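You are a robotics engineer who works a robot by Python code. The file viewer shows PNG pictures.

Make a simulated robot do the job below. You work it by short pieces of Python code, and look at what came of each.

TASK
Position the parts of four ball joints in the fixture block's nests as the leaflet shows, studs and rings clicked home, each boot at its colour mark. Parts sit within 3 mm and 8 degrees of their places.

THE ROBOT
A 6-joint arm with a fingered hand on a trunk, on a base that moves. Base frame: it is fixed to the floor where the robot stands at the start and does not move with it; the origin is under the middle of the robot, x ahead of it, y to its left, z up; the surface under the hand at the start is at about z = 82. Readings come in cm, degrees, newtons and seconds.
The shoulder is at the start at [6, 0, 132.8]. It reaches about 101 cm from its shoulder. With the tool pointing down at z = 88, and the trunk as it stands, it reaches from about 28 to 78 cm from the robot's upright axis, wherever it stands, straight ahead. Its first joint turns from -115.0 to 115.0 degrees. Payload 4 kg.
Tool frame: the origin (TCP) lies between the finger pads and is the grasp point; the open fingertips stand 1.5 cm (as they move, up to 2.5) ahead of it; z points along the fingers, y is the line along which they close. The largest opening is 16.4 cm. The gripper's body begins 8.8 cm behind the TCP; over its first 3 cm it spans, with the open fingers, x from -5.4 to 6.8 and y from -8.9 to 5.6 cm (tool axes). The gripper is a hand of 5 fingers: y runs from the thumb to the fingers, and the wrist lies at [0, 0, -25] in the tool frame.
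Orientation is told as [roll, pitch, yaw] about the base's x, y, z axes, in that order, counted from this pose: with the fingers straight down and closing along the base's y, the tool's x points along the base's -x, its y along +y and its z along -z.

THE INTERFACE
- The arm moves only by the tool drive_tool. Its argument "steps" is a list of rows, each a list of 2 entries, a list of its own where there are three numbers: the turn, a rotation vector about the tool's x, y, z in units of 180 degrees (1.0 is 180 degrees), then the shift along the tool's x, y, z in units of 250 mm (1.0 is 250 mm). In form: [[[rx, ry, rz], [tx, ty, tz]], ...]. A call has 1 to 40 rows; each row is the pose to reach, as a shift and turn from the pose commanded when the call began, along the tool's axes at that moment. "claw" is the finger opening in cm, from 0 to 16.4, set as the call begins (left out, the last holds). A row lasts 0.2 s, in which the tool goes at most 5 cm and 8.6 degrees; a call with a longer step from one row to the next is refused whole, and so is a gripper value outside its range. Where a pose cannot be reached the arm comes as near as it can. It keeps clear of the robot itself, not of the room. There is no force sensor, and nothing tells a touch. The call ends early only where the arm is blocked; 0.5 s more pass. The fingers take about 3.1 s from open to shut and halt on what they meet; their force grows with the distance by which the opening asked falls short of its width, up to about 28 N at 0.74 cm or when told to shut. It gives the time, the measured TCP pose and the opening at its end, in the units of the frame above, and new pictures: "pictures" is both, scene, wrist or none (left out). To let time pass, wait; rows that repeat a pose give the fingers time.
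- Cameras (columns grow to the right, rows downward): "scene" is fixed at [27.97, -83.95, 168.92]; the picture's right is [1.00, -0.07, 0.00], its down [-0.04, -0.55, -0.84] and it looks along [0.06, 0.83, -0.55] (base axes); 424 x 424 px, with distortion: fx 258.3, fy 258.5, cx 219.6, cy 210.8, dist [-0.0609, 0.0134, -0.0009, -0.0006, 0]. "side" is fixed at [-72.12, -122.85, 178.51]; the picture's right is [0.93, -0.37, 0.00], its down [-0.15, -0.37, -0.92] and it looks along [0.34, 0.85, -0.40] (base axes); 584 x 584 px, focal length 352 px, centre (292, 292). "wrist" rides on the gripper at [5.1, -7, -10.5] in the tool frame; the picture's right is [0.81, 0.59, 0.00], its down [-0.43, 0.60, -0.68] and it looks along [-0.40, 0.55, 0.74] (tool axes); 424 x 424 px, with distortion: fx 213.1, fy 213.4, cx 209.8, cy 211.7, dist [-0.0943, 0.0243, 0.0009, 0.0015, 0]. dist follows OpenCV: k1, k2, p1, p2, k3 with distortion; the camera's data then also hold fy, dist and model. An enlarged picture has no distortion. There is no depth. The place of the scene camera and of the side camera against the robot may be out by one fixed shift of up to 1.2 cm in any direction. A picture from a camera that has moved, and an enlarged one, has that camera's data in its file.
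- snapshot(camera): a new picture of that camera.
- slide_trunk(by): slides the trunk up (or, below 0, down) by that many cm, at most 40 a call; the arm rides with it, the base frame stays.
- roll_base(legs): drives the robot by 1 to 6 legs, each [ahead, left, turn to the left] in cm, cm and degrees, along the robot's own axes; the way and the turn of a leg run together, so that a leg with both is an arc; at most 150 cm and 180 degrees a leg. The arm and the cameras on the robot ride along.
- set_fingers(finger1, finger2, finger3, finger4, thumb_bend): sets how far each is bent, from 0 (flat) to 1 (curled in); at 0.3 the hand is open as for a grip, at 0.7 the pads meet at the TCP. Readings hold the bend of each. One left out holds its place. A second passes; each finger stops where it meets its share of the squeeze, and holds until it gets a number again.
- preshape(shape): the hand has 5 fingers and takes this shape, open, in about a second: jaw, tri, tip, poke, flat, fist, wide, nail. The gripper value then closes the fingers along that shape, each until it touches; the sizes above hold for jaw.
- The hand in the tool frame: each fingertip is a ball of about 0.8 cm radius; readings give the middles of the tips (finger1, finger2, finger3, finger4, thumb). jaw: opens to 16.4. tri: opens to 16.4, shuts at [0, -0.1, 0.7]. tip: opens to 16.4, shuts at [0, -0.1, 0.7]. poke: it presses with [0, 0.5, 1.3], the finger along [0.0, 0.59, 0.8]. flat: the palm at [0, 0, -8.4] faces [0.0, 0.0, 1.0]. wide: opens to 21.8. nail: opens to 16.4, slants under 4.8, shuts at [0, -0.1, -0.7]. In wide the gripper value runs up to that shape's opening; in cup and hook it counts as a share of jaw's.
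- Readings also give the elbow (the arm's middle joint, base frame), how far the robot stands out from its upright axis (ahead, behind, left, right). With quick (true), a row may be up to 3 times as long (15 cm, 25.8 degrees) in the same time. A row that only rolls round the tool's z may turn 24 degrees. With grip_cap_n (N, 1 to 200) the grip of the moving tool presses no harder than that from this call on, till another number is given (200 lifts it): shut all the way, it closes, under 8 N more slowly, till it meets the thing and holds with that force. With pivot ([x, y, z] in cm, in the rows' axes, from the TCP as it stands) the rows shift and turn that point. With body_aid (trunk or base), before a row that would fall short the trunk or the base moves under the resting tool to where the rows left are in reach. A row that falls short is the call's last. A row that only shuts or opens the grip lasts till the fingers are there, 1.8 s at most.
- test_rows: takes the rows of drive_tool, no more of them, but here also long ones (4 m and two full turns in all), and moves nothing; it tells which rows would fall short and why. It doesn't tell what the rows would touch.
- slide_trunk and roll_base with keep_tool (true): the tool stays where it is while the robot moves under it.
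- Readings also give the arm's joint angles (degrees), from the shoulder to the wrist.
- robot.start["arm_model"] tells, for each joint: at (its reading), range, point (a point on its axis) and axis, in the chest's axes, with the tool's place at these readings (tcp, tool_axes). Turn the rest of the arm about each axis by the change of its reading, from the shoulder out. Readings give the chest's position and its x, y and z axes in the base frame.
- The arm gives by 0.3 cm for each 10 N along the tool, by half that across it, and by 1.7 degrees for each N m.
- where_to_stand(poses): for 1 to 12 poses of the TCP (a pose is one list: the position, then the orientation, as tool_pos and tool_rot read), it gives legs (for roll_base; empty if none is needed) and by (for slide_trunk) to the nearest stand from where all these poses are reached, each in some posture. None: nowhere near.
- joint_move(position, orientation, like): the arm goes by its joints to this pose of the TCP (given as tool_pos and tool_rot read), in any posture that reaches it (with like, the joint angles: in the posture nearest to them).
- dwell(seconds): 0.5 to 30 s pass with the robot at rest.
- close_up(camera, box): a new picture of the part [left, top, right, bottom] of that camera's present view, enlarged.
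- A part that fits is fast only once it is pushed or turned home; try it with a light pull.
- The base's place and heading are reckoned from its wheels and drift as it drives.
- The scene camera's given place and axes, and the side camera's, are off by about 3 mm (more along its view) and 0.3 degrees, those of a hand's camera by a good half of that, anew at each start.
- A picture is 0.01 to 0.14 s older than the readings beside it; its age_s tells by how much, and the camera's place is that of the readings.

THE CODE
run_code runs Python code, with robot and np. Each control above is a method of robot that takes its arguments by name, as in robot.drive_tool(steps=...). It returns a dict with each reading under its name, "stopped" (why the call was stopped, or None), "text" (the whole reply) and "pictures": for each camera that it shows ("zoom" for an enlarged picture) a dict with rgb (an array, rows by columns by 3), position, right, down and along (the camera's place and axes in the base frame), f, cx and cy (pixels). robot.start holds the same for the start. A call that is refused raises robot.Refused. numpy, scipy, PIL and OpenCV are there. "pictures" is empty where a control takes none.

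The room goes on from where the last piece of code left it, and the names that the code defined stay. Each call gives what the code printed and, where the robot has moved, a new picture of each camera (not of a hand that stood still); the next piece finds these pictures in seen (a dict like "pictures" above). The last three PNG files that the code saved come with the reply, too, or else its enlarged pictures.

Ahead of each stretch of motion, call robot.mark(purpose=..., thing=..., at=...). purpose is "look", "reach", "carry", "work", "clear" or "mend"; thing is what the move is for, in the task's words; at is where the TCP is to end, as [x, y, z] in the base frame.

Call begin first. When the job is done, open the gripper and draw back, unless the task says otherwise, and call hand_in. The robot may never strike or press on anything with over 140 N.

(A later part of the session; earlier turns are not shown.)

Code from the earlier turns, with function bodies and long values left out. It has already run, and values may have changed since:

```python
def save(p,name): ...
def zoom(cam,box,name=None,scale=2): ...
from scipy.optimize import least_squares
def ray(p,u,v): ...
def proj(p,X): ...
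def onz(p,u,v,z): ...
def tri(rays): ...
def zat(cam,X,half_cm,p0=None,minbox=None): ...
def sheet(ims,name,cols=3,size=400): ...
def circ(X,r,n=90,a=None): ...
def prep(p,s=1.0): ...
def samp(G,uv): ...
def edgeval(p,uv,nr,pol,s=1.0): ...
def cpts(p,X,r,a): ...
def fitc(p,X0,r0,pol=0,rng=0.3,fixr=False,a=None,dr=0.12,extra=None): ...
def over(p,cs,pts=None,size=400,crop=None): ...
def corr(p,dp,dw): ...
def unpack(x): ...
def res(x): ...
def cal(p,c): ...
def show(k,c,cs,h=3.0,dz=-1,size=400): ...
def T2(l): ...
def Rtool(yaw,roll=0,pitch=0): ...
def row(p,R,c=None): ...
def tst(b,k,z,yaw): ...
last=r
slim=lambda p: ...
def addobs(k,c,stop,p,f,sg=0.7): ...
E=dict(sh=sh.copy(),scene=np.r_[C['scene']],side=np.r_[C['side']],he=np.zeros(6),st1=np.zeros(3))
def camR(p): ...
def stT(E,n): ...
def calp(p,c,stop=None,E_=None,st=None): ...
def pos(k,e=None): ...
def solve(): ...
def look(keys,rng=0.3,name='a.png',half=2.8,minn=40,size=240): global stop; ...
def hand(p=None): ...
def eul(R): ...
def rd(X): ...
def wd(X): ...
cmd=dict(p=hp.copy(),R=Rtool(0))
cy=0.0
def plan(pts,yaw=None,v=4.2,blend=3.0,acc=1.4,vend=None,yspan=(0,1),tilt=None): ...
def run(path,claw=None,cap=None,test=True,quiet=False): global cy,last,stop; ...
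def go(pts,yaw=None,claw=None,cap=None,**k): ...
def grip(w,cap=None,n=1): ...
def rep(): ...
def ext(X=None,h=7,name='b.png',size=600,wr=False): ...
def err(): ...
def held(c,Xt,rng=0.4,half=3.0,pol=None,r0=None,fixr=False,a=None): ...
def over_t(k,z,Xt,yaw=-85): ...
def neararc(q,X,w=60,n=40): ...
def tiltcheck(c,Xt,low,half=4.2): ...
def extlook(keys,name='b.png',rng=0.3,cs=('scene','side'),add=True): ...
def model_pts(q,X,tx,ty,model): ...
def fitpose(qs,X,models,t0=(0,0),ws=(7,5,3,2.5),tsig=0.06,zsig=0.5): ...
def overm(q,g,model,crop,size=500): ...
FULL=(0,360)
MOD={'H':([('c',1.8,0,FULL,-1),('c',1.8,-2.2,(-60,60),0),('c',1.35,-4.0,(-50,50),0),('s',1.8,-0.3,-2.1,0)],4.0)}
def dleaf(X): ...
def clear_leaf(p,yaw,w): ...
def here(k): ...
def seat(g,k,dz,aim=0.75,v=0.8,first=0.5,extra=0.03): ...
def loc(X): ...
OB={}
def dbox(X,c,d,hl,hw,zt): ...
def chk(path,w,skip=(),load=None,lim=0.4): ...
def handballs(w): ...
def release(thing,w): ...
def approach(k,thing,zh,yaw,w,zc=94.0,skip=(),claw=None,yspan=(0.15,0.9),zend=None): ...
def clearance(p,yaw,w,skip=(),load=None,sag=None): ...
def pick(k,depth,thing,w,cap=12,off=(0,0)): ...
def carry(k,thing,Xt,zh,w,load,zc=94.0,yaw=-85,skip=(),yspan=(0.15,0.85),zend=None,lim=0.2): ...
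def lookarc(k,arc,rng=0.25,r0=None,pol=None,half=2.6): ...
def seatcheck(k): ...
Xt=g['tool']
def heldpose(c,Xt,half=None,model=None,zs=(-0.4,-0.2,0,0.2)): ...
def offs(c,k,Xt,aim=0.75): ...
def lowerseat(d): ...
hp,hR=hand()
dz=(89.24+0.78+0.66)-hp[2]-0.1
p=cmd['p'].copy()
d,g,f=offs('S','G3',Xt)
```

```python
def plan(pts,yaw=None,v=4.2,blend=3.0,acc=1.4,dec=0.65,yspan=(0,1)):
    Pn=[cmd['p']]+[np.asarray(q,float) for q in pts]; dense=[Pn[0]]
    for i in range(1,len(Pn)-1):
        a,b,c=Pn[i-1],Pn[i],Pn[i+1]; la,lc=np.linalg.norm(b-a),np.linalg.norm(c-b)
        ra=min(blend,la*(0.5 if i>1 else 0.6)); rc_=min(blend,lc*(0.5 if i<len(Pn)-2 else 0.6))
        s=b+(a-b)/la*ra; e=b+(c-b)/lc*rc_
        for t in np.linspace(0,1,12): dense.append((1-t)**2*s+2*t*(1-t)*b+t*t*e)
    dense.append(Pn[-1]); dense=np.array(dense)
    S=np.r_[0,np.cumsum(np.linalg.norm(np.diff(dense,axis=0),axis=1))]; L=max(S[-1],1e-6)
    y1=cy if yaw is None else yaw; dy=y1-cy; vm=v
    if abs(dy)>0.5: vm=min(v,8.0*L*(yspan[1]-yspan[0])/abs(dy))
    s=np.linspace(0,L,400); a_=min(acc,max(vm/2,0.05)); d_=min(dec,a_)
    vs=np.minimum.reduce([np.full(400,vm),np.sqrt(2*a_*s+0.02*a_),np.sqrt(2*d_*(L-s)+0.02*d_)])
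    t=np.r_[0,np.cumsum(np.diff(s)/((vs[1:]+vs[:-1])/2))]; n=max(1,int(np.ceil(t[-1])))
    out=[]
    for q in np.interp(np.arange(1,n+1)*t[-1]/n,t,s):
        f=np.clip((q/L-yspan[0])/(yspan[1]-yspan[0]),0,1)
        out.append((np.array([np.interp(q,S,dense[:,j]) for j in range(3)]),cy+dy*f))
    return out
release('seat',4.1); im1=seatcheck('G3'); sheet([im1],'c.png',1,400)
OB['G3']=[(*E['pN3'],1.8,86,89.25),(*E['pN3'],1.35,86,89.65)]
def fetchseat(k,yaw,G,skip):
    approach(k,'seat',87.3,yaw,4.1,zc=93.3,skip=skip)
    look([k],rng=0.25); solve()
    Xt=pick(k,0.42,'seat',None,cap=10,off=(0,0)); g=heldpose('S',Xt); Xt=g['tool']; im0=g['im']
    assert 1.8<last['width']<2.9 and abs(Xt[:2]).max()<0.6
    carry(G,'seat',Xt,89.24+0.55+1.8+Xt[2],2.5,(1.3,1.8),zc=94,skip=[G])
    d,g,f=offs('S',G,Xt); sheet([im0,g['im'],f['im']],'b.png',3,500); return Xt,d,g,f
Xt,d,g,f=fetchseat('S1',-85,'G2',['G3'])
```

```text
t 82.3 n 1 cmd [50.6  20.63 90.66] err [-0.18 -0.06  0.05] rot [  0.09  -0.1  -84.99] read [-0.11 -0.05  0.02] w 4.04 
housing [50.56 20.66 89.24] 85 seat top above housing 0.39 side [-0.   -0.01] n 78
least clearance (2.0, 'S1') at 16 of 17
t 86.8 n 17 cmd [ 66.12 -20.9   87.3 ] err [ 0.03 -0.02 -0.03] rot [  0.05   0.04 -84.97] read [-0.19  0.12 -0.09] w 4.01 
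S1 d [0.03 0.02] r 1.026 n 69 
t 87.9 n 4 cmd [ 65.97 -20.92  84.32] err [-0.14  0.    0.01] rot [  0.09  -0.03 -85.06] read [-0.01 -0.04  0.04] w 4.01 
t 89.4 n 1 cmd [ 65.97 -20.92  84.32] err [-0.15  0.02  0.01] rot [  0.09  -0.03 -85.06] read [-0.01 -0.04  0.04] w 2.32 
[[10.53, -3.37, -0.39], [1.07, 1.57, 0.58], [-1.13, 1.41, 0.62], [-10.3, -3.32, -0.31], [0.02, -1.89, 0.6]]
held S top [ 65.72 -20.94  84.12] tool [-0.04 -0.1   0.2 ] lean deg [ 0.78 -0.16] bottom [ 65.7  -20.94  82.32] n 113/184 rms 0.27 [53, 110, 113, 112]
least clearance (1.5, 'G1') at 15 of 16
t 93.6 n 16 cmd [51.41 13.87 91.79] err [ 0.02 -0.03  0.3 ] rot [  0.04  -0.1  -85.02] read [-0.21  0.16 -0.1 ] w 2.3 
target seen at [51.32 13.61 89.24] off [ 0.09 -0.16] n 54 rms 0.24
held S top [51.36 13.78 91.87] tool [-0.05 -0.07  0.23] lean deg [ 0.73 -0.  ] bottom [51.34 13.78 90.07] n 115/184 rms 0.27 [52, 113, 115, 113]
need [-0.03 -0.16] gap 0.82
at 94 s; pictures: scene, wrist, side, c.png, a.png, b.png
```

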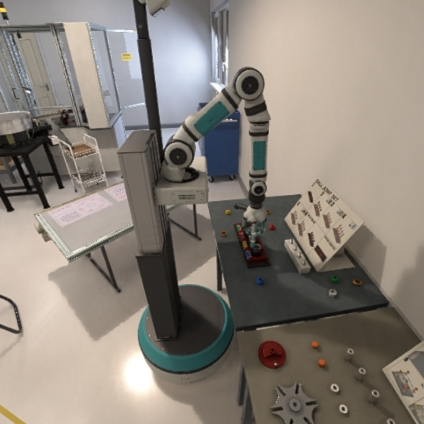

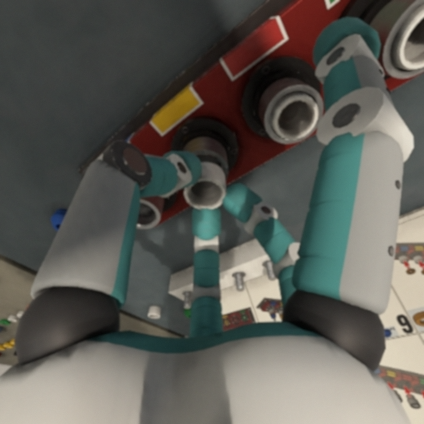

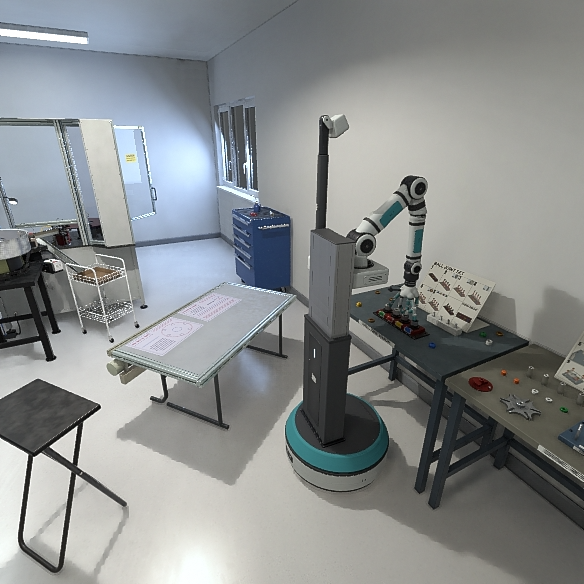

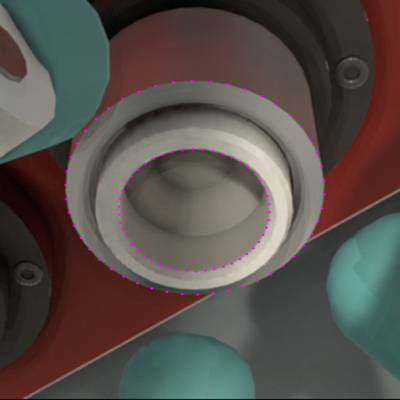

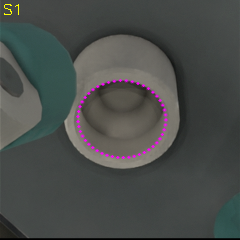

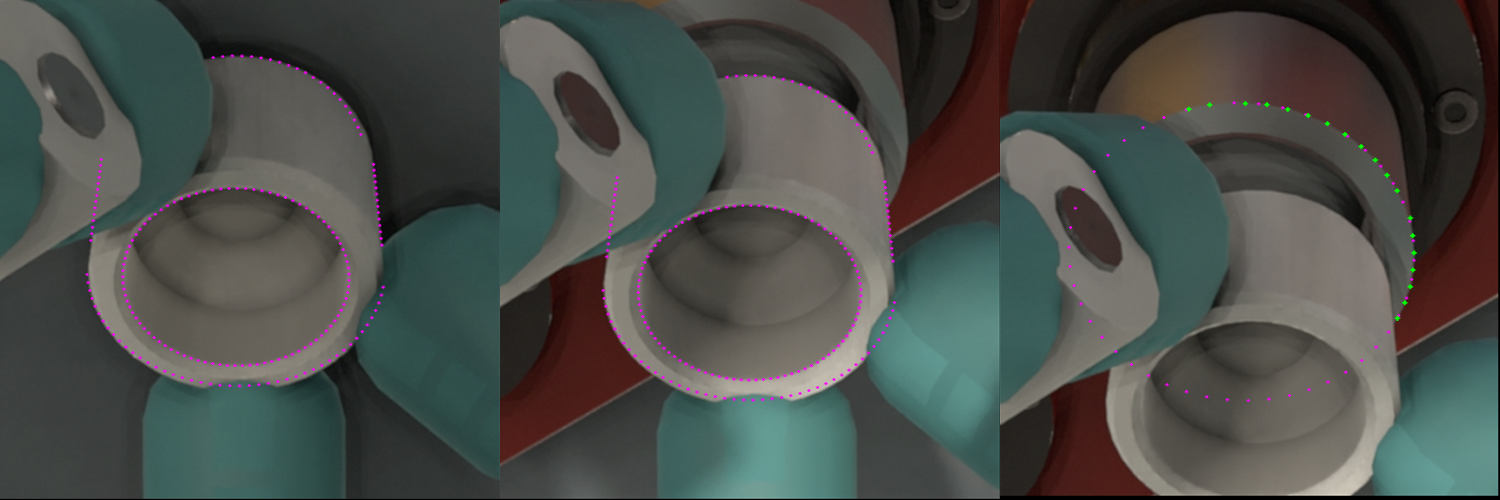

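```python
def locate(items,show=None,sig=0.15):
    """items: (world point, radius, arc or None, polarity); gives the shift that takes reading-frame places to where this picture shows them"""
    p0=robot.snapshot(camera='wrist')['pictures']['wrist']; q0=calp(p0,'wrist',None,st=0); D=[]; ims=[]
    for Xw,r,arc,pol in items:
        X=rd(Xw); uv=proj(q0,X)
        if min(uv)<5 or max(uv)>419: continue
        q=calp(zat('wrist',X,r*1.6+0.3,q0),'wrist',None,st=0); d=q['position']-X; arc=arc or (0,358)
        a=np.arctan2(d[1],d[0])+np.radians(np.linspace(arc[0],arc[1],int((arc[1]-arc[0])/3.5)))
        f=fitc(q,X,r,pol,rng=0.3,fixr=arc[1]-arc[0]<300,dr=0.05,a=a)
        if f['n']<15: continue
        D.append((q,X,r,f))
    def dist(q,X,r,pts):
        u,n=cpts(q,X,r,np.linspace(0,2*np.pi,720,endpoint=False)); j=((pts[:,None]-u[None])**2).sum(-1).argmin(1); return ((pts-u[j])*n[j]).sum(1)
    keep=[f['pts'][abs(dist(q,f['X'],f['r'],f['pts']))<1.2] for q,X,r,f in D]
    def res(t): return np.concatenate([dist(q,X+t,r,k)*0.3 for (q,X,r,f),k in zip(D,keep)]+[t/sig*0.5])
    o=least_squares(res,np.zeros(3),loss='soft_l1',f_scale=0.5,diff_step=None,x_scale=0.1)
    print('locate',o.x,[(len(k),round(float(np.median(abs(dist(q,X+o.x,r,k)))),2)) for (q,X,r,f),k in zip(D,keep)])
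    if show: sheet([over(q,[(X+o.x,r)],size=300,crop=(X,r*1.6+.3)) for q,X,r,f in D],show,len(D),300)
    return o.x
def gl(i,arc=None): return (pos('G%d'%i),E['cG'][1],arc,-1)
print(E['cG'])
t=locate([gl(2,(-110,20)),gl(3),gl(1),gl(4)],'a.png'); print(rd(pos('G2'))+t)
t=locate([gl(2,(-110,20)),gl(3)]); print(rd(pos('G2'))+t)
```

```text
[89.24  1.8 ]
locate [ 0.06 -0.15  0.05] [(34, 0.19), (97, 0.26), (53, 0.42)]
[51.29 13.62 89.3 ]
locate [ 0.06 -0.15  0.04] [(35, 0.18), (97, 0.22)]
[51.3  13.62 89.28]
at 94 s; pictures: a.png
```

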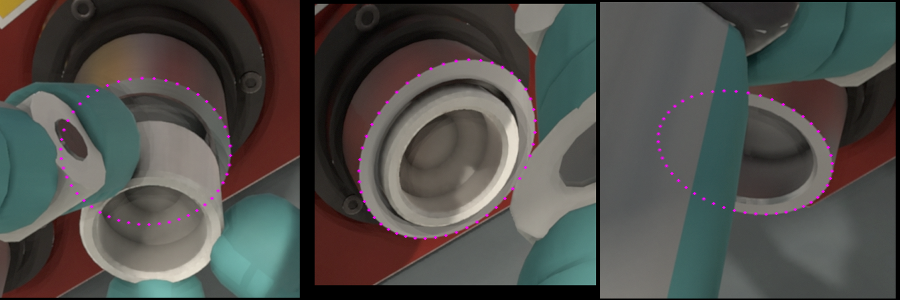

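```python
def down(d,dz,n=4):
    p=cmd['p'].copy(); d=np.r_[d,0]
    return run([(p+d+[0,0,dz*s],cy) for s in ([0.08,0.3,0.55,0.8,1] if n==5 else [0.15,0.45,0.78,1])])
down([-0.05,-0.1],90.68-0.12-cmd['p'][2],5)
d,g,f=offs('S','G2',Xt); ims=[g['im']]
if g['bot'][2]<89.24-0.3 and np.linalg.norm(d)<0.15:
    release('seat',4.1); ims.append(seatcheck('G2')); OB['G2']=[(*E['pN2'],1.8,86,89.25),(*E['pN2'],1.35,86,89.65)]
sheet(ims,'c.png',2,500)
```

```text
t 95.1 n 5 cmd [51.36 13.77 90.56] err [-0.04  0.04  0.21] rot [ -0.04  -0.07 -85.  ] read [-0.25 -0.09 -0.08] w 2.3 
target seen at [51.22 13.77 89.24] off [-0.01 -0.  ] n 38 rms 0.21
held S top [51.27 13.74 90.5 ] tool [-0.07 -0.05  0.27] lean deg [ 0.4  -0.23] bottom [51.26 13.75 88.7 ] n 107/184 rms 0.30 [57, 92, 90, 107]
need [-0.04  0.03] gap -0.54
t 96.6 n 1 cmd [51.36 13.77 90.56] err [-0.03  0.03  0.21] rot [ -0.03  -0.07 -85.02] read [-0.25 -0.09 -0.08] w 4.0 
housing [51.23 13.77 89.24] 68 seat top above housing 0.34 side [0. 0.] n 83
at 97 s; pictures: scene, wrist, side, c.png
```

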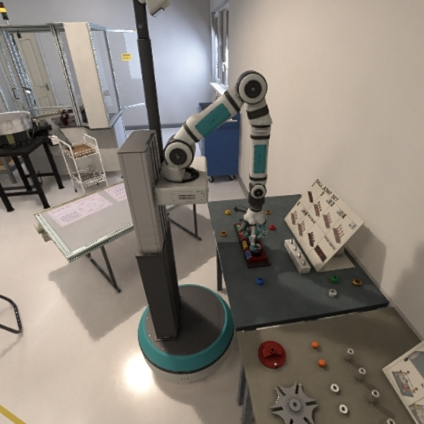

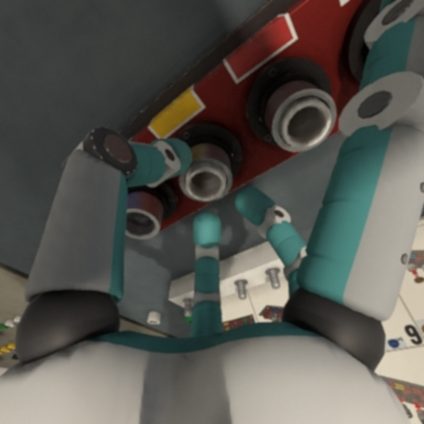

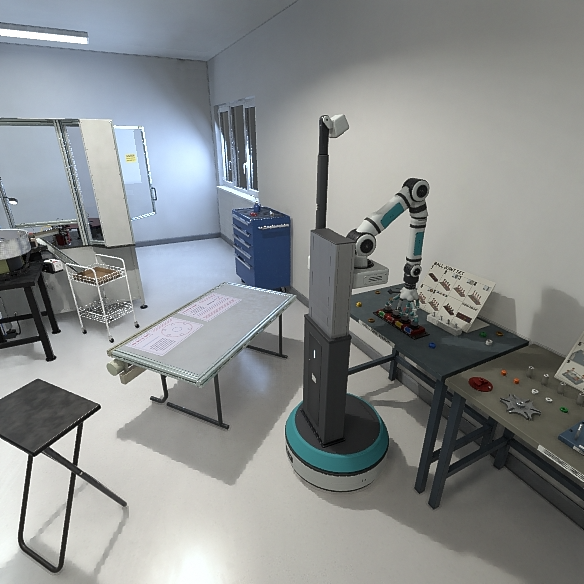

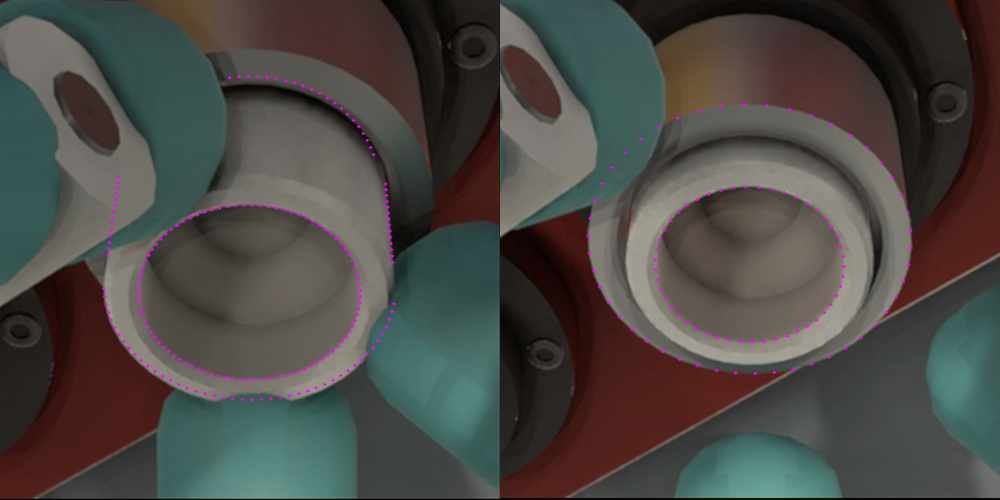

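```python
Xt,d,g,f=fetchseat('S2',-70,'G1',['G2'])
t=locate([gl(1,(-110,20)),gl(2),gl(3)]); T=rd(pos('G1'))+t; print('need',T[:2]-(0.25*g['X']+0.75*g['bot'])[:2],'true err',err()-t)
```

```text
least clearance (2.0, 'S2') at 15 of 16
t 100.8 n 16 cmd [ 79.71 -17.46  87.3 ] err [ 0.07 -0.03  0.11] rot [  0.01  -0.06 -70.28] read [-0.22  0.14 -0.03] w 4.0 
S2 d [ 0.01 -0.16] r 1.030 n 79 
t 102.1 n 4 cmd [ 79.51 -17.62  84.2 ] err [-0.08 -0.19  0.01] rot [  0.09  -0.01 -70.28] read [-0.21 -0.   -0.1 ] w 4.0 
t 103.6 n 1 cmd [ 79.51 -17.62  84.2 ] err [-0.2  -0.    0.11] rot [  0.1    0.06 -70.24] read [ 0.05 -0.   -0.19] w 2.28 
[[10.45, -3.38, -0.27], [1.15, 1.56, 0.74], [-1.08, 1.54, 0.73], [-10.47, -3.41, -0.34], [-0.08, -1.88, 0.61]]
held S top [ 79.2  -17.65  84.23] tool [ 0.01 -0.12  0.08] lean deg [ 0.53 -0.2 ] bottom [ 79.18 -17.65  82.43] n 115/184 rms 0.29 [49, 115, 115, 113]
least clearance (1.3, 'G2') at 15 of 16
t 107.9 n 16 cmd [52.12  6.81 91.67] err [0.03 0.1  0.22] rot [ -0.2    0.11 -84.79] read [-0.12 -0.05 -0.12] w 2.3 
target seen at [51.91  6.77 89.23] off [-0.01  0.01] n 56 rms 0.24
held S top [52.04  6.89 91.82] tool [-0.01 -0.12  0.07] lean deg [0.53 0.16] bottom [52.02  6.89 90.02] n 120/184 rms 0.30 [120, 119, 120, 119]
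need [-0.11 -0.12] gap 0.78
locate [-0.01  0.01 -0.02] [(34, 0.33), (98, 0.25)]
need [-0.11 -0.12] true err [0.04 0.09 0.23]
at 108 s; pictures: scene, wrist, side, a.png, b.png
```

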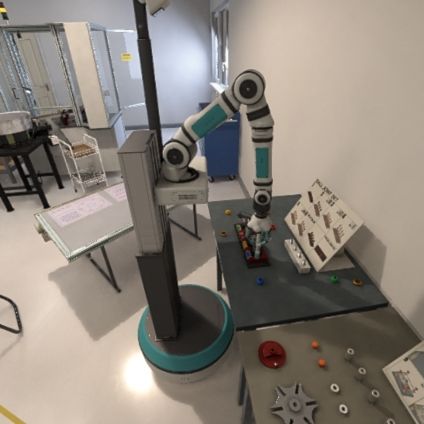

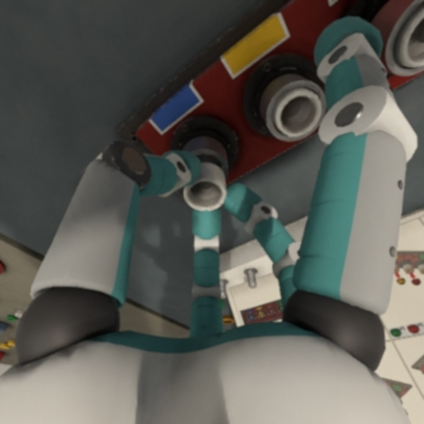

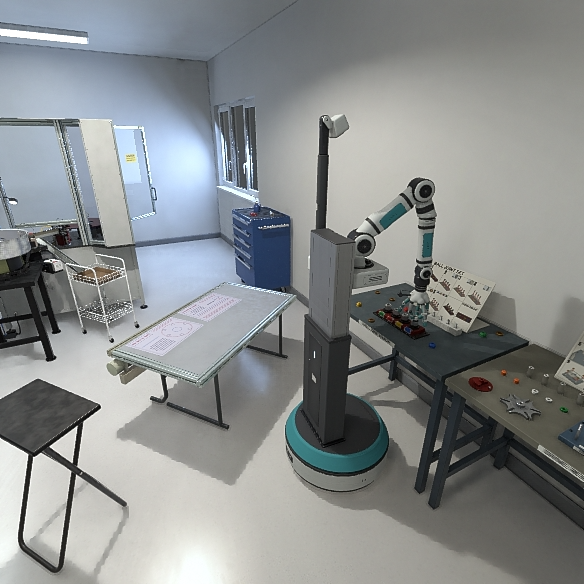

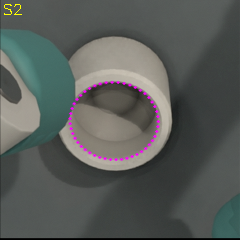

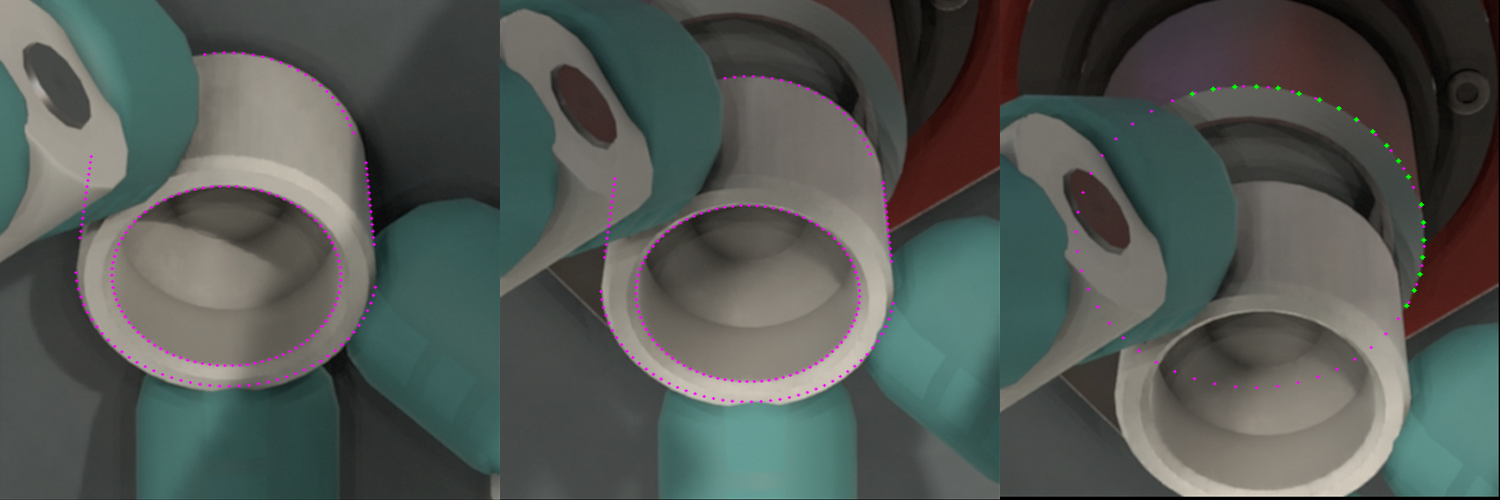

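```python
down([-0.06,-0.08],90.68-0.16-cmd['p'][2],5)
d,g,f=offs('S','G1',Xt); ims=[g['im']]
if g['bot'][2]<89.24-0.28 and np.linalg.norm(d)<0.15:
    release('seat',4.1); ims.append(seatcheck('G1')); OB['G1']=[(*E['pN1'],1.8,86,89.25),(*E['pN1'],1.35,86,89.65)]
sheet(ims,'c.png',2,500)
for k in ['T1','T2','T3','T4']:
    X=rd(pos(k)); print(k,X,[(y,*clearance([X[0],X[1],87.6],y,2.6,[k],sag=True)) for y in range(-115,-54,10)])
```

```text
t 109.4 n 5 cmd [52.06  6.73 90.52] err [-0.03  0.08  0.09] rot [ -0.08   0.04 -84.65] read [-0.19 -0.12  0.07] w 2.3 
target seen at [51.97  6.83 89.23] off [0.05 0.07] n 35 rms 0.21
held S top [51.92  6.81 90.53] tool [-0.   -0.11  0.08] lean deg [ 0.07 -0.25] bottom [51.92  6.81 88.73] n 112/184 rms 0.32 [112, 112, 111, 112]
need [0.05 0.02] gap -0.50
t 110.9 n 1 cmd [52.06  6.73 90.52] err [-0.05  0.06  0.03] rot [ -0.11   0.05 -84.7 ] read [-0.2  -0.12  0.08] w 4.08 
housing [51.96  6.83 89.23] 74 seat top above housing 0.39 side [-0.01 -0.01] n 79
T1 [71.78 -2.5  88.07] [(-115, 0.4, 'rack'), (-105, -0.9, 'T3'), (-95, -0.1, 'T3'), (-85, 0.5, 'rack'), (-75, 0.5, 'rack'), (-65, 0.5, 'rack'), (-55, 0.5, 'rack')]
T2 [71.36  2.5  88.07] [(-115, 0.4, 'rack'), (-105, -0.9, 'T4'), (-95, -0.1, 'T4'), (-85, 0.5, 'rack'), (-75, 0.5, 'rack'), (-65, 0.5, 'rack'), (-55, 0.5, 'rack')]
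T3 [70.88  7.45 88.07] [(-115, 0.5, 'rack'), (-105, 0.5, 'rack'), (-95, 0.5, 'rack'), (-85, 0.5, 'rack'), (-75, -0.1, 'T1'), (-65, -0.9, 'T1'), (-55, 0.4, 'T1')]
T4 [70.46 12.46 88.07] [(-115, 0.5, 'rack'), (-105, 0.5, 'rack'), (-95, 0.5, 'rack'), (-85, 0.5, 'rack'), (-75, -0.1, 'T2'), (-65, -0.9, 'T2'), (-55, 0.4, 'T2')]
at 111 s; pictures: scene, wrist, side, c.png
```

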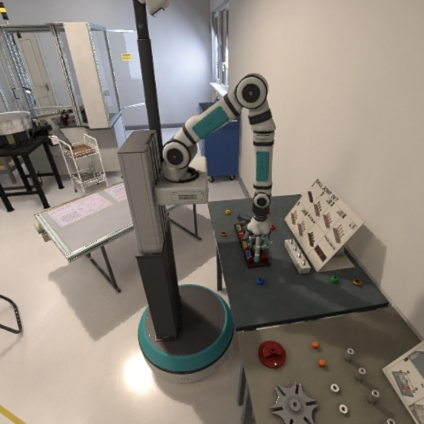

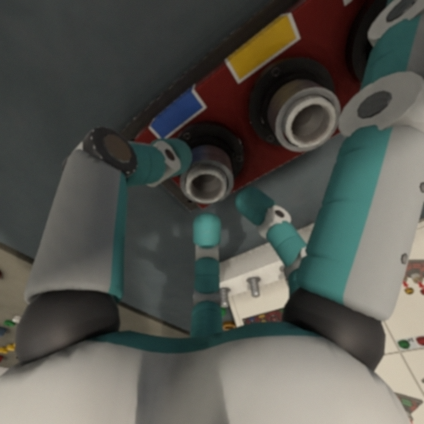

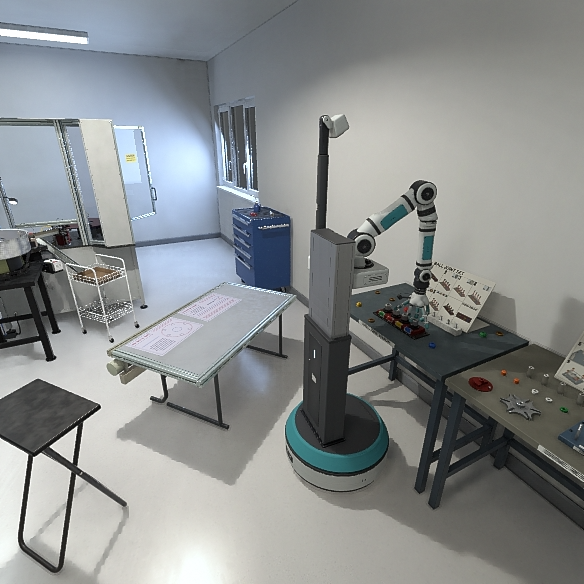

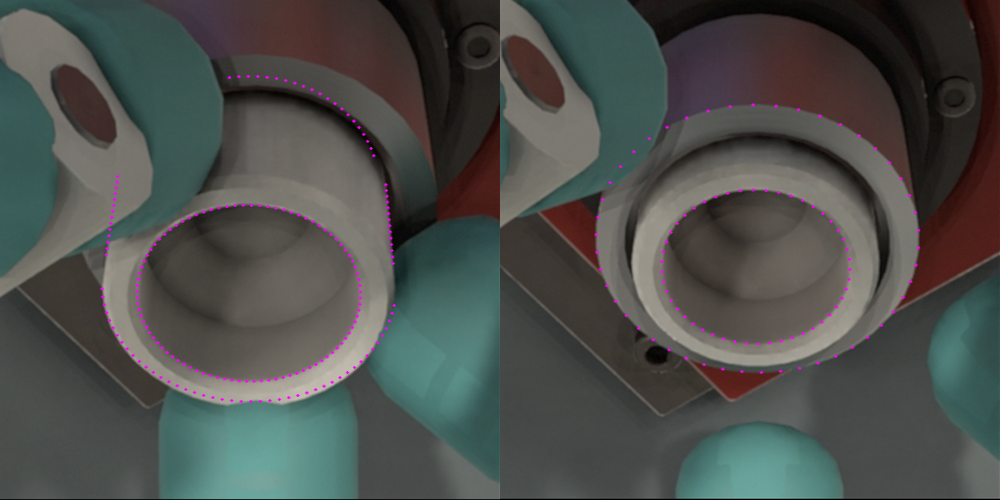

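```python
X=rd(pos('T1')); p=cmd['p'].copy(); X[:2]+=[0.1,0.03]
path=chk(plan([[p[0],p[1],93.6],[X[0],X[1],93.6],[X[0],X[1],90.5]],-85),4.1,['G1'])
robot.mark(purpose='reach',thing='stud',at=[X[0],X[1],87.5]); run(path,claw=3.6)
def studlook(k):
    """top face and collar of a stud in the rack"""
    p0=robot.snapshot(camera='wrist')['pictures']['wrist']; q0=calp(p0,'wrist',None,st=0); X=rd(pos(k)); q=calp(zat('wrist',X-[0,0,1],2.2,q0),'wrist',None,st=0)
    f=fitc(q,X,0.495,0,rng=0.25,dr=0.02); c=fitc(q,f['X']-[0,0,2.3],0.98,0,rng=0.2,dr=0.08,a=neararc(q,X,120,60))
    print('top',f['X'],round(f['r'],3),f['n'],'off',f['X']-X,'collar',c['X'],round(c['r'],3),c['n'])
    return f,over(q,[(f['X'],f['r']),(c['X'],c['r'])],size=600,crop=(X-[0,0,1],2.2))
f,im=studlook('T1'); sheet([im,zat('side',pos('T1')+[0,0,3],8)],'a.png',2,600)
```

```text
least clearance (1.9, 'T1') at 10 of 11
t 113.6 n 11 cmd [71.88 -2.47 90.5 ] err [-0.06 -0.14 -0.16] rot [ -0.19   0.15 -84.75] read [-0.09 -0.1   0.21] w 3.69 
top [71.71 -2.35 88.07] 0.488 83 off [-0.07  0.15  0.  ] collar [71.67 -2.32 85.77] 1.026 59
at 114 s; pictures: scene, wrist, side, a.png
```

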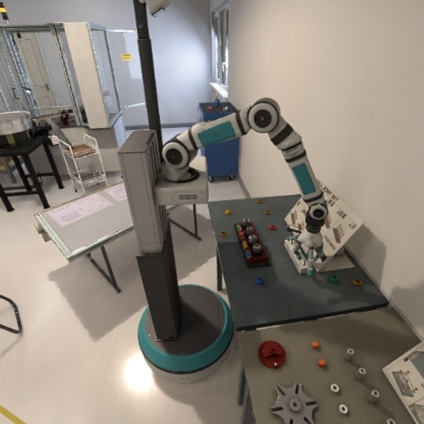

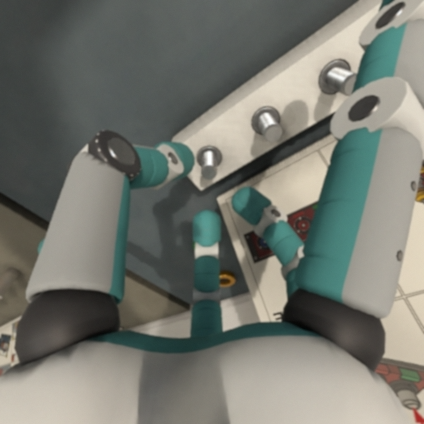

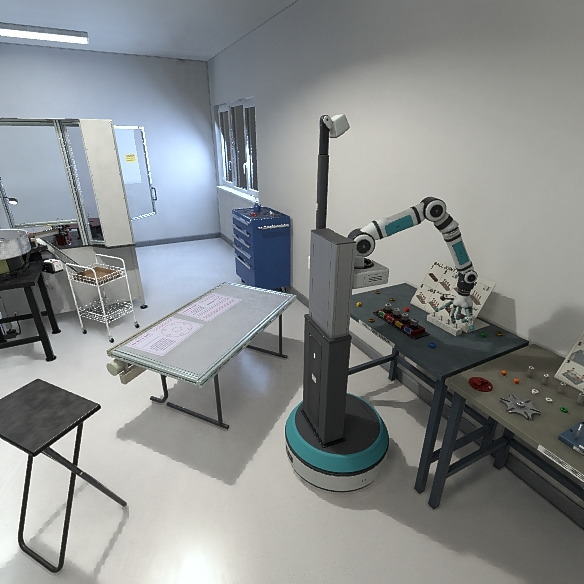

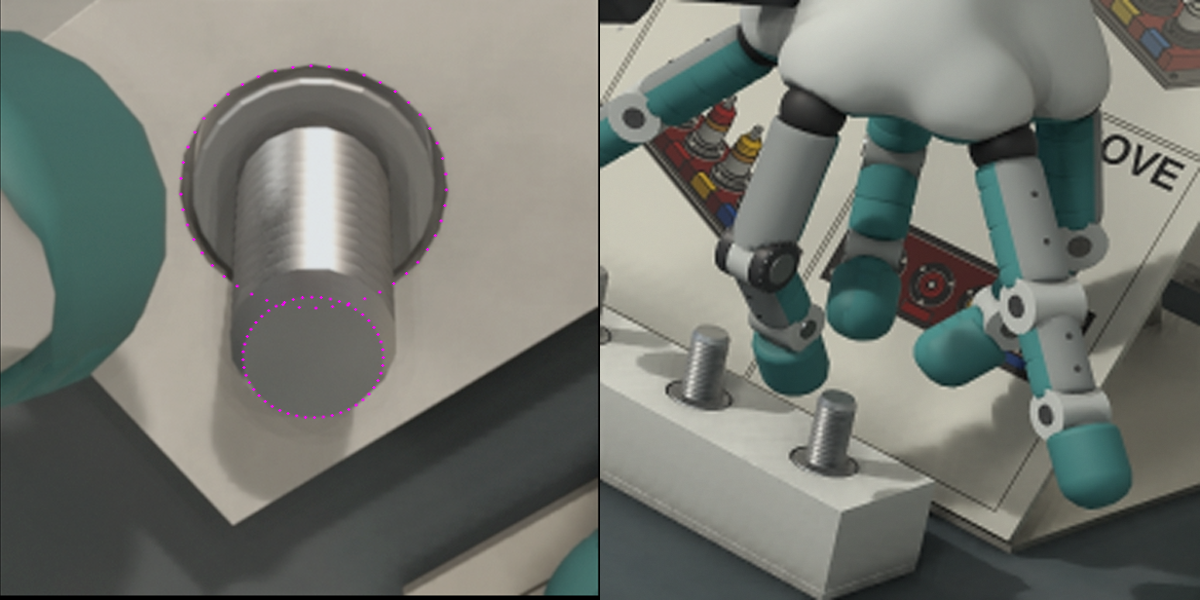

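```python
def tl(i): return (pos('T%d'%i),0.495,None,0)
look(['T1','T2'],rng=0.25,half=1.5); solve(); print(rd(pos('T1')),here('T1'))
t=locate([tl(1),tl(2)],'b.png'); X=rd(pos('T1'))+t; print(X,'true err',err()-t)
MEAN=np.array([-0.1,0.0,0.1])
def pickat(X,t,depth,thing,w,cap,off=(0,0),keep=0.5):
    """X: the thing's top in this stop's frame, t: this stop's reading shift"""
    e=err()-t; e=keep*e+(1-keep)*MEAN
    tgt=X-t+[0,0,-depth+0.64]-e-Rtool(cy)@np.array([off[0],off[1],0])
    robot.mark(purpose='reach',thing=thing,at=tgt.tolist()); h=cmd['p'][2]-tgt[2]
    go([tgt+[0,0,h*0.55],tgt],v=2.2,claw=w)
    r=grip(0,cap=cap); print(r['fingertips'])
    hp,hR=hand(); return hR.T@(X-t-hp)
Xt=pickat(X,t,1.15,'stud',2.6,200); OB.pop('T1'); print(Xt)
ext(pos('T1'),h=4,name='c.png',wr=True)
```

```text
T1 d [-0.06  0.15] r 0.488 n 84 
T2 d [-0.1   0.08] r 0.488 n 74 
[71.81 -2.44 88.06] [71.75 -2.37 88.02]
locate [-0.05  0.07 -0.05] [(93, 0.68), (78, 1.1)]
[71.76 -2.37 88.01] true err [-0.01 -0.21 -0.1 ]
t 114.9 n 4 cmd [71.87 -2.33 87.56] err [-0.   -0.2   0.11] rot [ -0.13   0.07 -84.68] read [-0.22  0.12 -0.12] w 2.71 
t 116.2 n 1 cmd [71.87 -2.33 87.56] err [ 0.   -0.2   0.07] rot [ -0.16   0.08 -84.68] read [-0.23  0.13 -0.11] w 0.8 
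[[10.65, -3.43, -0.56], [0.7, 0.75, 0.66], [-0.66, 0.81, 0.56], [-10.61, -3.46, -0.5], [0.03, -1.1, 0.58]]
[ 0.1  -0.05 -0.44]
at 116 s; pictures: scene, wrist, side, a.png, b.png, c.png
```

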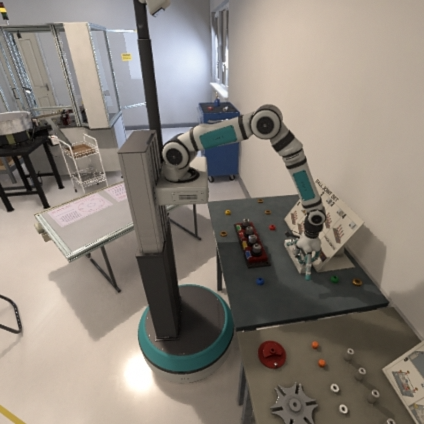

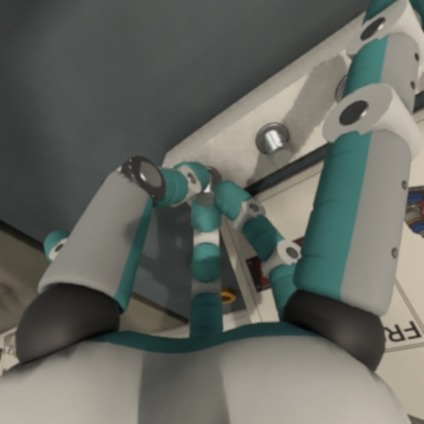

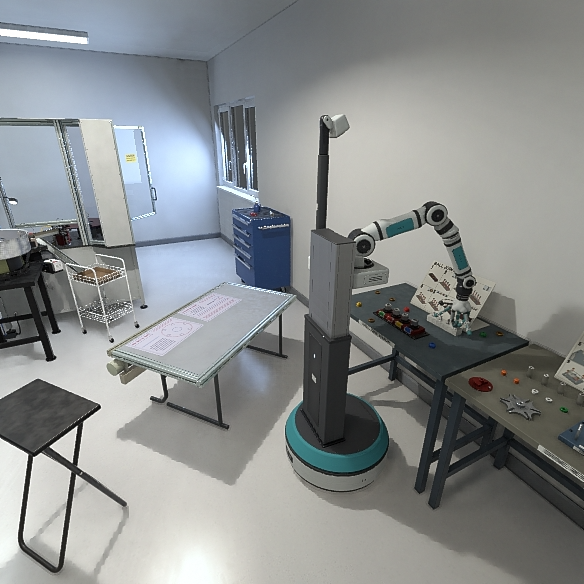

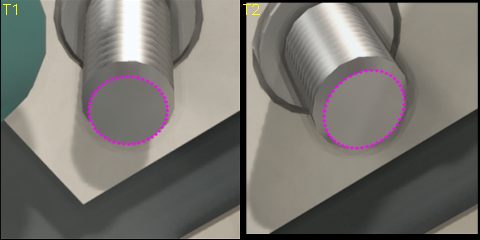

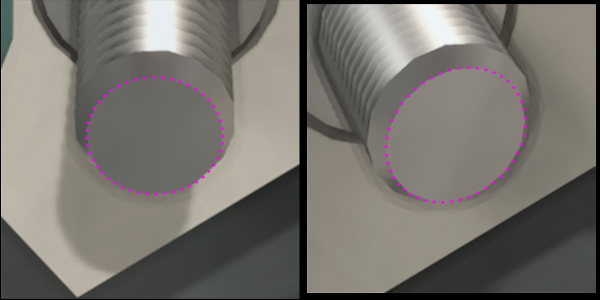

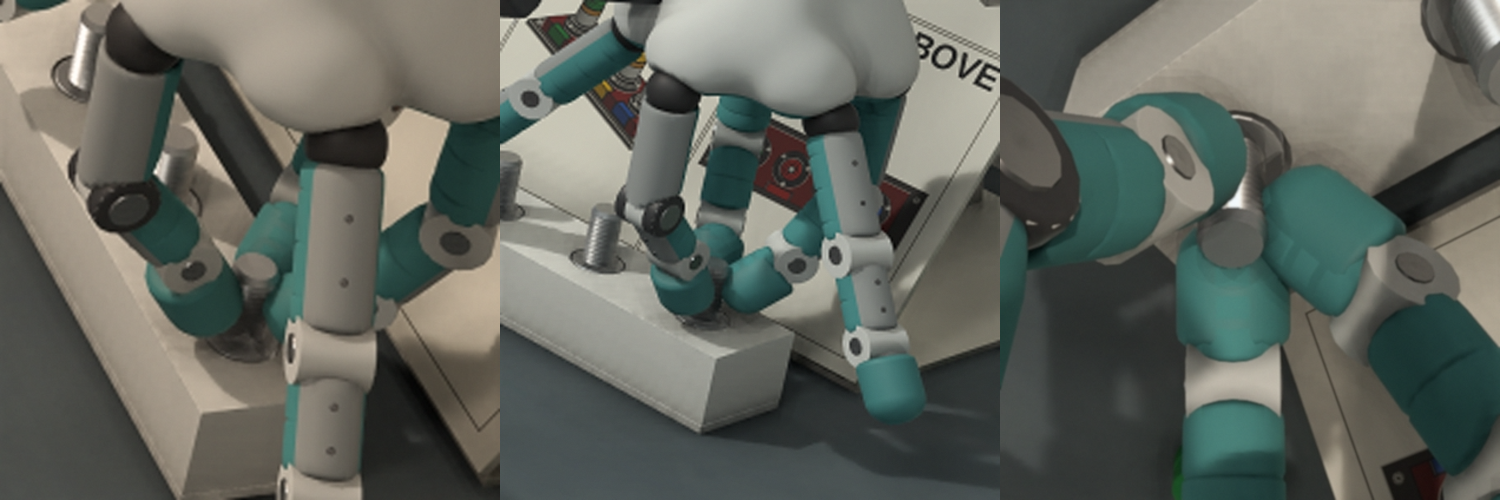

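```python
def carrystud(G,Xt,zh):
    t=over_t(G,zh,Xt)+[0.05,0.0,0]; p=cmd['p'].copy()
    path=plan([[p[0],p[1],96.0],[t[0],t[1],98.0],t],-85,acc=0.8,blend=4)
    path=chk(path,1.0,[G,'rack'],(1.0,5.3),0.2)
    robot.mark(purpose='carry',thing='stud',at=[t[0],t[1],93.0]); return run(path)
carrystud('G1',Xt,95.8); print(last['fingertips'])
ims=ext(wd(cmd['p'])-[0,0,3.5],h=4.5,name='c.png',wr=True)
```

```text
least clearance (1.3, 'T3') at 0 of 13
t 119.3 n 13 cmd [52.04  6.67 95.8 ] err [-0.12 -0.11  0.04] rot [ -0.16   0.08 -84.79] read [-0.14 -0.02 -0.1 ] w 0.8 
[[10.01, -3.18, -0.03], [0.59, 0.74, 0.59], [-0.66, 0.81, 0.56], [-9.46, -3.09, 0.32], [-0.02, -1.0, 0.48]]
at 119 s; pictures: scene, wrist, side, c.png
```

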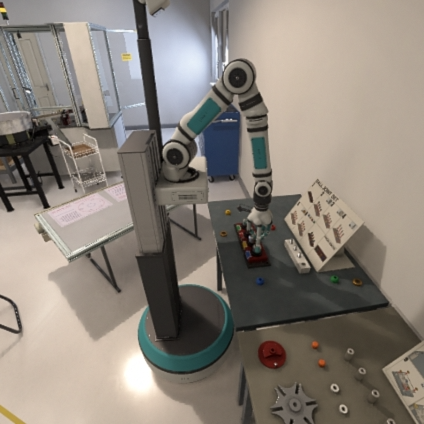

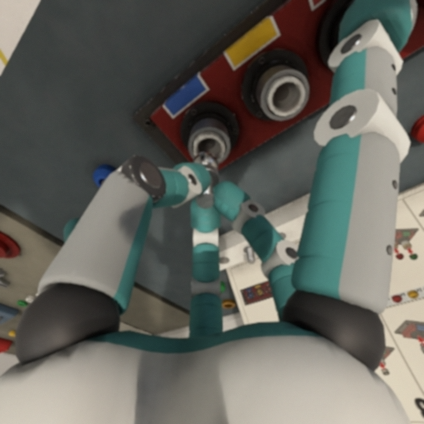

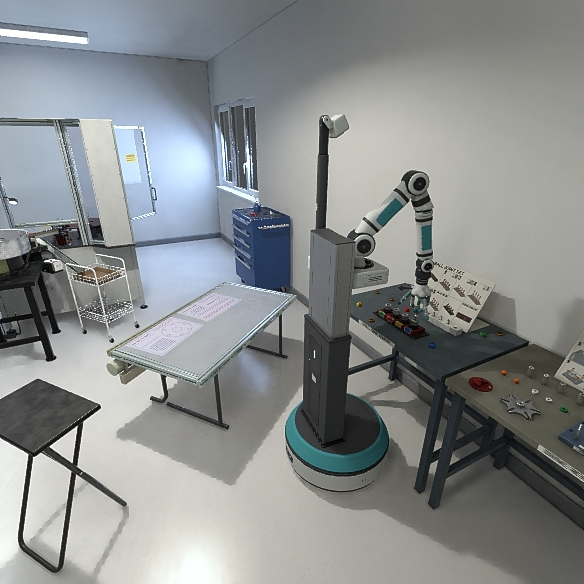

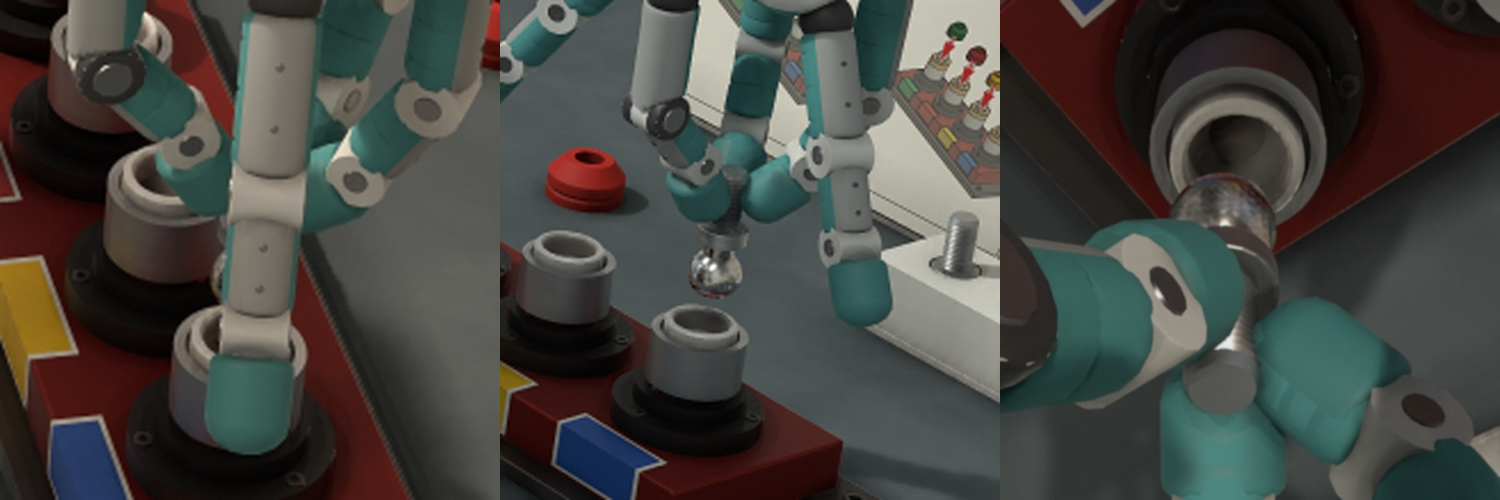

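```python
def ballpts(q,X,r,arc,n=50):
    d=X-q['position']; D=np.linalg.norm(d); d=d/D; e1=np.array([0,0,-1.])+d*d[2]; e1/=np.linalg.norm(e1); e2=np.cross(d,e1)
    a=np.radians(np.linspace(arc[0],arc[1],n)); c=X-d*r*r/D; rr=r*np.sqrt(1-r*r/D/D)
    f=lambda a: proj(q,c+rr*(np.cos(a)[:,None]*e1+np.sin(a)[:,None]*e2))
    u=f(a); t=f(a+1e-3)-u; nr=np.stack([t[:,1],-t[:,0]],-1); nr/=np.linalg.norm(nr,axis=1)[:,None]; nr*=np.sign(((u-proj(q,X))*nr).sum(1))[:,None]
    return u,nr,e1,e2
def fitball(q,X,arc,r=1.0,rng=0.4,freer=False):
    u,nr,e1,e2=ballpts(q,X,r,arc); g=np.arange(-rng,rng+.001,0.025); best=(-1,)
    for a in g:
        for b in g:
            Y=X+a*e1+b*e2; s=np.sqrt(np.minimum(edgeval(q,u+proj(q,Y)-proj(q,X),nr,0,1.3),12)).mean()
            if s>best[0]: best=(s,Y)
    Y=best[1]; u,nr,e1,e2=ballpts(q,Y,r,arc); t=np.arange(-3,3.01,.25); U=u[:,None]+t[None,:,None]*nr[:,None]; Ev=edgeval(q,U,np.broadcast_to(nr[:,None],U.shape),0); j=Ev.argmax(1); ok=(j>0)&(j<len(t)-1); pts=U[np.arange(len(u)),j]
    def res(y):
        u,nr,_,_=ballpts(q,Y+y[0]*e1+y[1]*e2,y[2] if freer else r,arc); return ((pts-u)*nr).sum(1)[ok]
    o=least_squares(res,[0,0]+([r] if freer else []),loss='cauchy',f_scale=0.5); Y=Y+o.x[0]*e1+o.x[1]*e2
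    return dict(X=Y,r=o.x[2] if freer else r,n=int((abs(o.fun)<1).sum()),pts=ballpts(q,Y,o.x[2] if freer else r,arc)[0][::3])
LB=4.5
def studpose(i,Xt,items=None):
    t=locate(items or [gl(i,(-110,110))]+[gl(j) for j in (i+1,) if j<5]+[gl(j,(-100,-10)) for j in (i-1,) if j>0 and False])
    p0=robot.snapshot(camera='wrist')['pictures']['wrist']; hp,hR=hand(p0); q0=calp(p0,'wrist',None,st=0); X=hp+hR@Xt
    q=calp(zat('wrist',X-[0,0,2],2.4,q0),'wrist',None,st=0); top=fitc(q,X,0.49,0,rng=0.25,dr=0.02)
    B=top['X']-[0,0,LB]; bw=fitball(q,B,(-85,50)); qs=calp(zat('side',wd(B-t),2.5),'side'); bs=fitball(qs,wd(bw['X']-t),(-140,140),rng=0.6,freer=True)
    o1,d1=ray(q,*proj(q,bw['X'])); o2,d2=ray(qs,*proj(qs,bs['X'])); Bc,e=tri([(o1,d1),(rd(o2)+t,d2)])
    print('top',top['X'],'r %.3f'%top['r'],top['n'],'ball wrist',bw['X'],bw['n'],'side r %.3f'%bs['r'],bs['n'],'both',Bc,e)
    T=rd(pos('G%d'%i))+t; print('seat',T,'true err',err()-t)
    sheet([over(q,[(top['X'],top['r'])],bw['pts'],600,(X-[0,0,2],2.4)),over(qs,[],bs['pts'],600,(wd(B-t)+[0,0,1],4))],'a.png',2,600)
    return dict(top=top['X'],ball=Bc,bw=bw['X'],T=T,t=t,tool=hR.T@(top['X']-hp))
s=studpose(1,Xt)
```

```text
locate [-0.02  0.   -0.02] [(61, 0.2), (102, 0.16)]
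top [52.02  6.43 96.28] r 0.496 77 ball wrist [51.94  6.38 91.76] 33 side r 0.992 33 both [51.88  6.42 91.93] [0.02, 0.02]
seat [51.9   6.77 89.22] true err [-0.09 -0.12  0.07]
at 119 s; pictures: a.png
```

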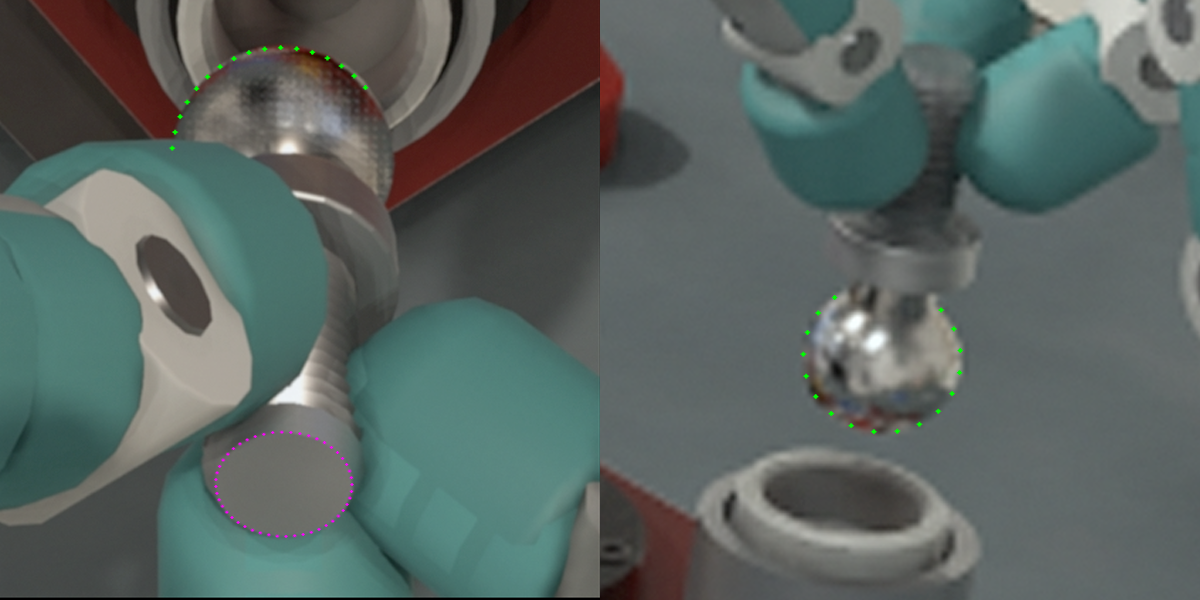

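```python
LB=4.4; Xt=s['tool']+[0,0,-0.08]
d=s['T'][:2]-s['ball'][:2]+0.4*((err()-s['t'])-MEAN)[:2]; print(d)
p=cmd['p'].copy(); dz=89.2-s['ball'][2]
robot.mark(purpose='work',thing='stud',at=(p+[d[0],d[1],dz]).tolist())
run([(p+[d[0]*a,d[1]*a,z],cy) for a,z in [(0.7,-0.25),(1,-0.7),(1,-1.15),(1,-1.55),(1,-1.9),(1,-2.2),(1,-2.5),(1,dz)]]); print(last['fingertips'])
def studtop(i,Xt,name='a.png'):
    t=locate([gl(i,(-110,20))]+[gl(j) for j in (i+1,) if j<5])
    p0=robot.snapshot(camera='wrist')['pictures']['wrist']; hp,hR=hand(p0); q0=calp(p0,'wrist',None,st=0); X=hp+hR@Xt
    q=calp(zat('wrist',X-[0,0,2],2.6,q0),'wrist',None,st=0); top=fitc(q,X,0.49,0,rng=0.4,dr=0.03)
    qs=calp(zat('side',wd(X-t)-[0,0,2],3),'side'); T=rd(pos('G%d'%i))+t
    o,d=ray(q,*proj(q,top['X'])); k=((T-o)[:2]@d[:2])/(d[:2]@d[:2]); A=o+k*d
    print('top',top['X'],'r %.3f'%top['r'],top['n'],'tool',hR.T@(top['X']-hp),'| on axis: height over housing %.2f'%(A[2]-T[2]),'side',A[:2]-T[:2],'true err',err()-t)
    sheet([over(q,[(top['X'],top['r'])],size=600,crop=(X-[0,0,2],2.6)),over(qs,[],size=600,crop=(wd(X-t)-[0,0,2.5],4))],name,2,600); return top,t
top,t=studtop(1,Xt)
```

```text
[0.02 0.3 ]
t 121.2 n 8 cmd [52.06  6.97 93.07] err [-0.17 -0.    0.42] rot [ -0.02   0.08 -84.74] read [-0.13 -0.    0.03] w 0.83 
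[[8.98, -2.89, 0.56], [0.59, 0.74, 0.59], [-0.66, 0.81, 0.56], [-9.46, -3.09, 0.32], [-0.02, -1.0, 0.48]]
locate [-0.04 -0.04 -0.03] [(37, 0.26), (102, 0.21)]
top [51.96  6.87 94.01] r 0.501 84 tool [-0.1   0.06 -0.52] | on axis: height over housing 4.78 side [0.09 0.14] true err [-0.13  0.04  0.45]
at 121 s; pictures: scene, wrist, side, a.png
```

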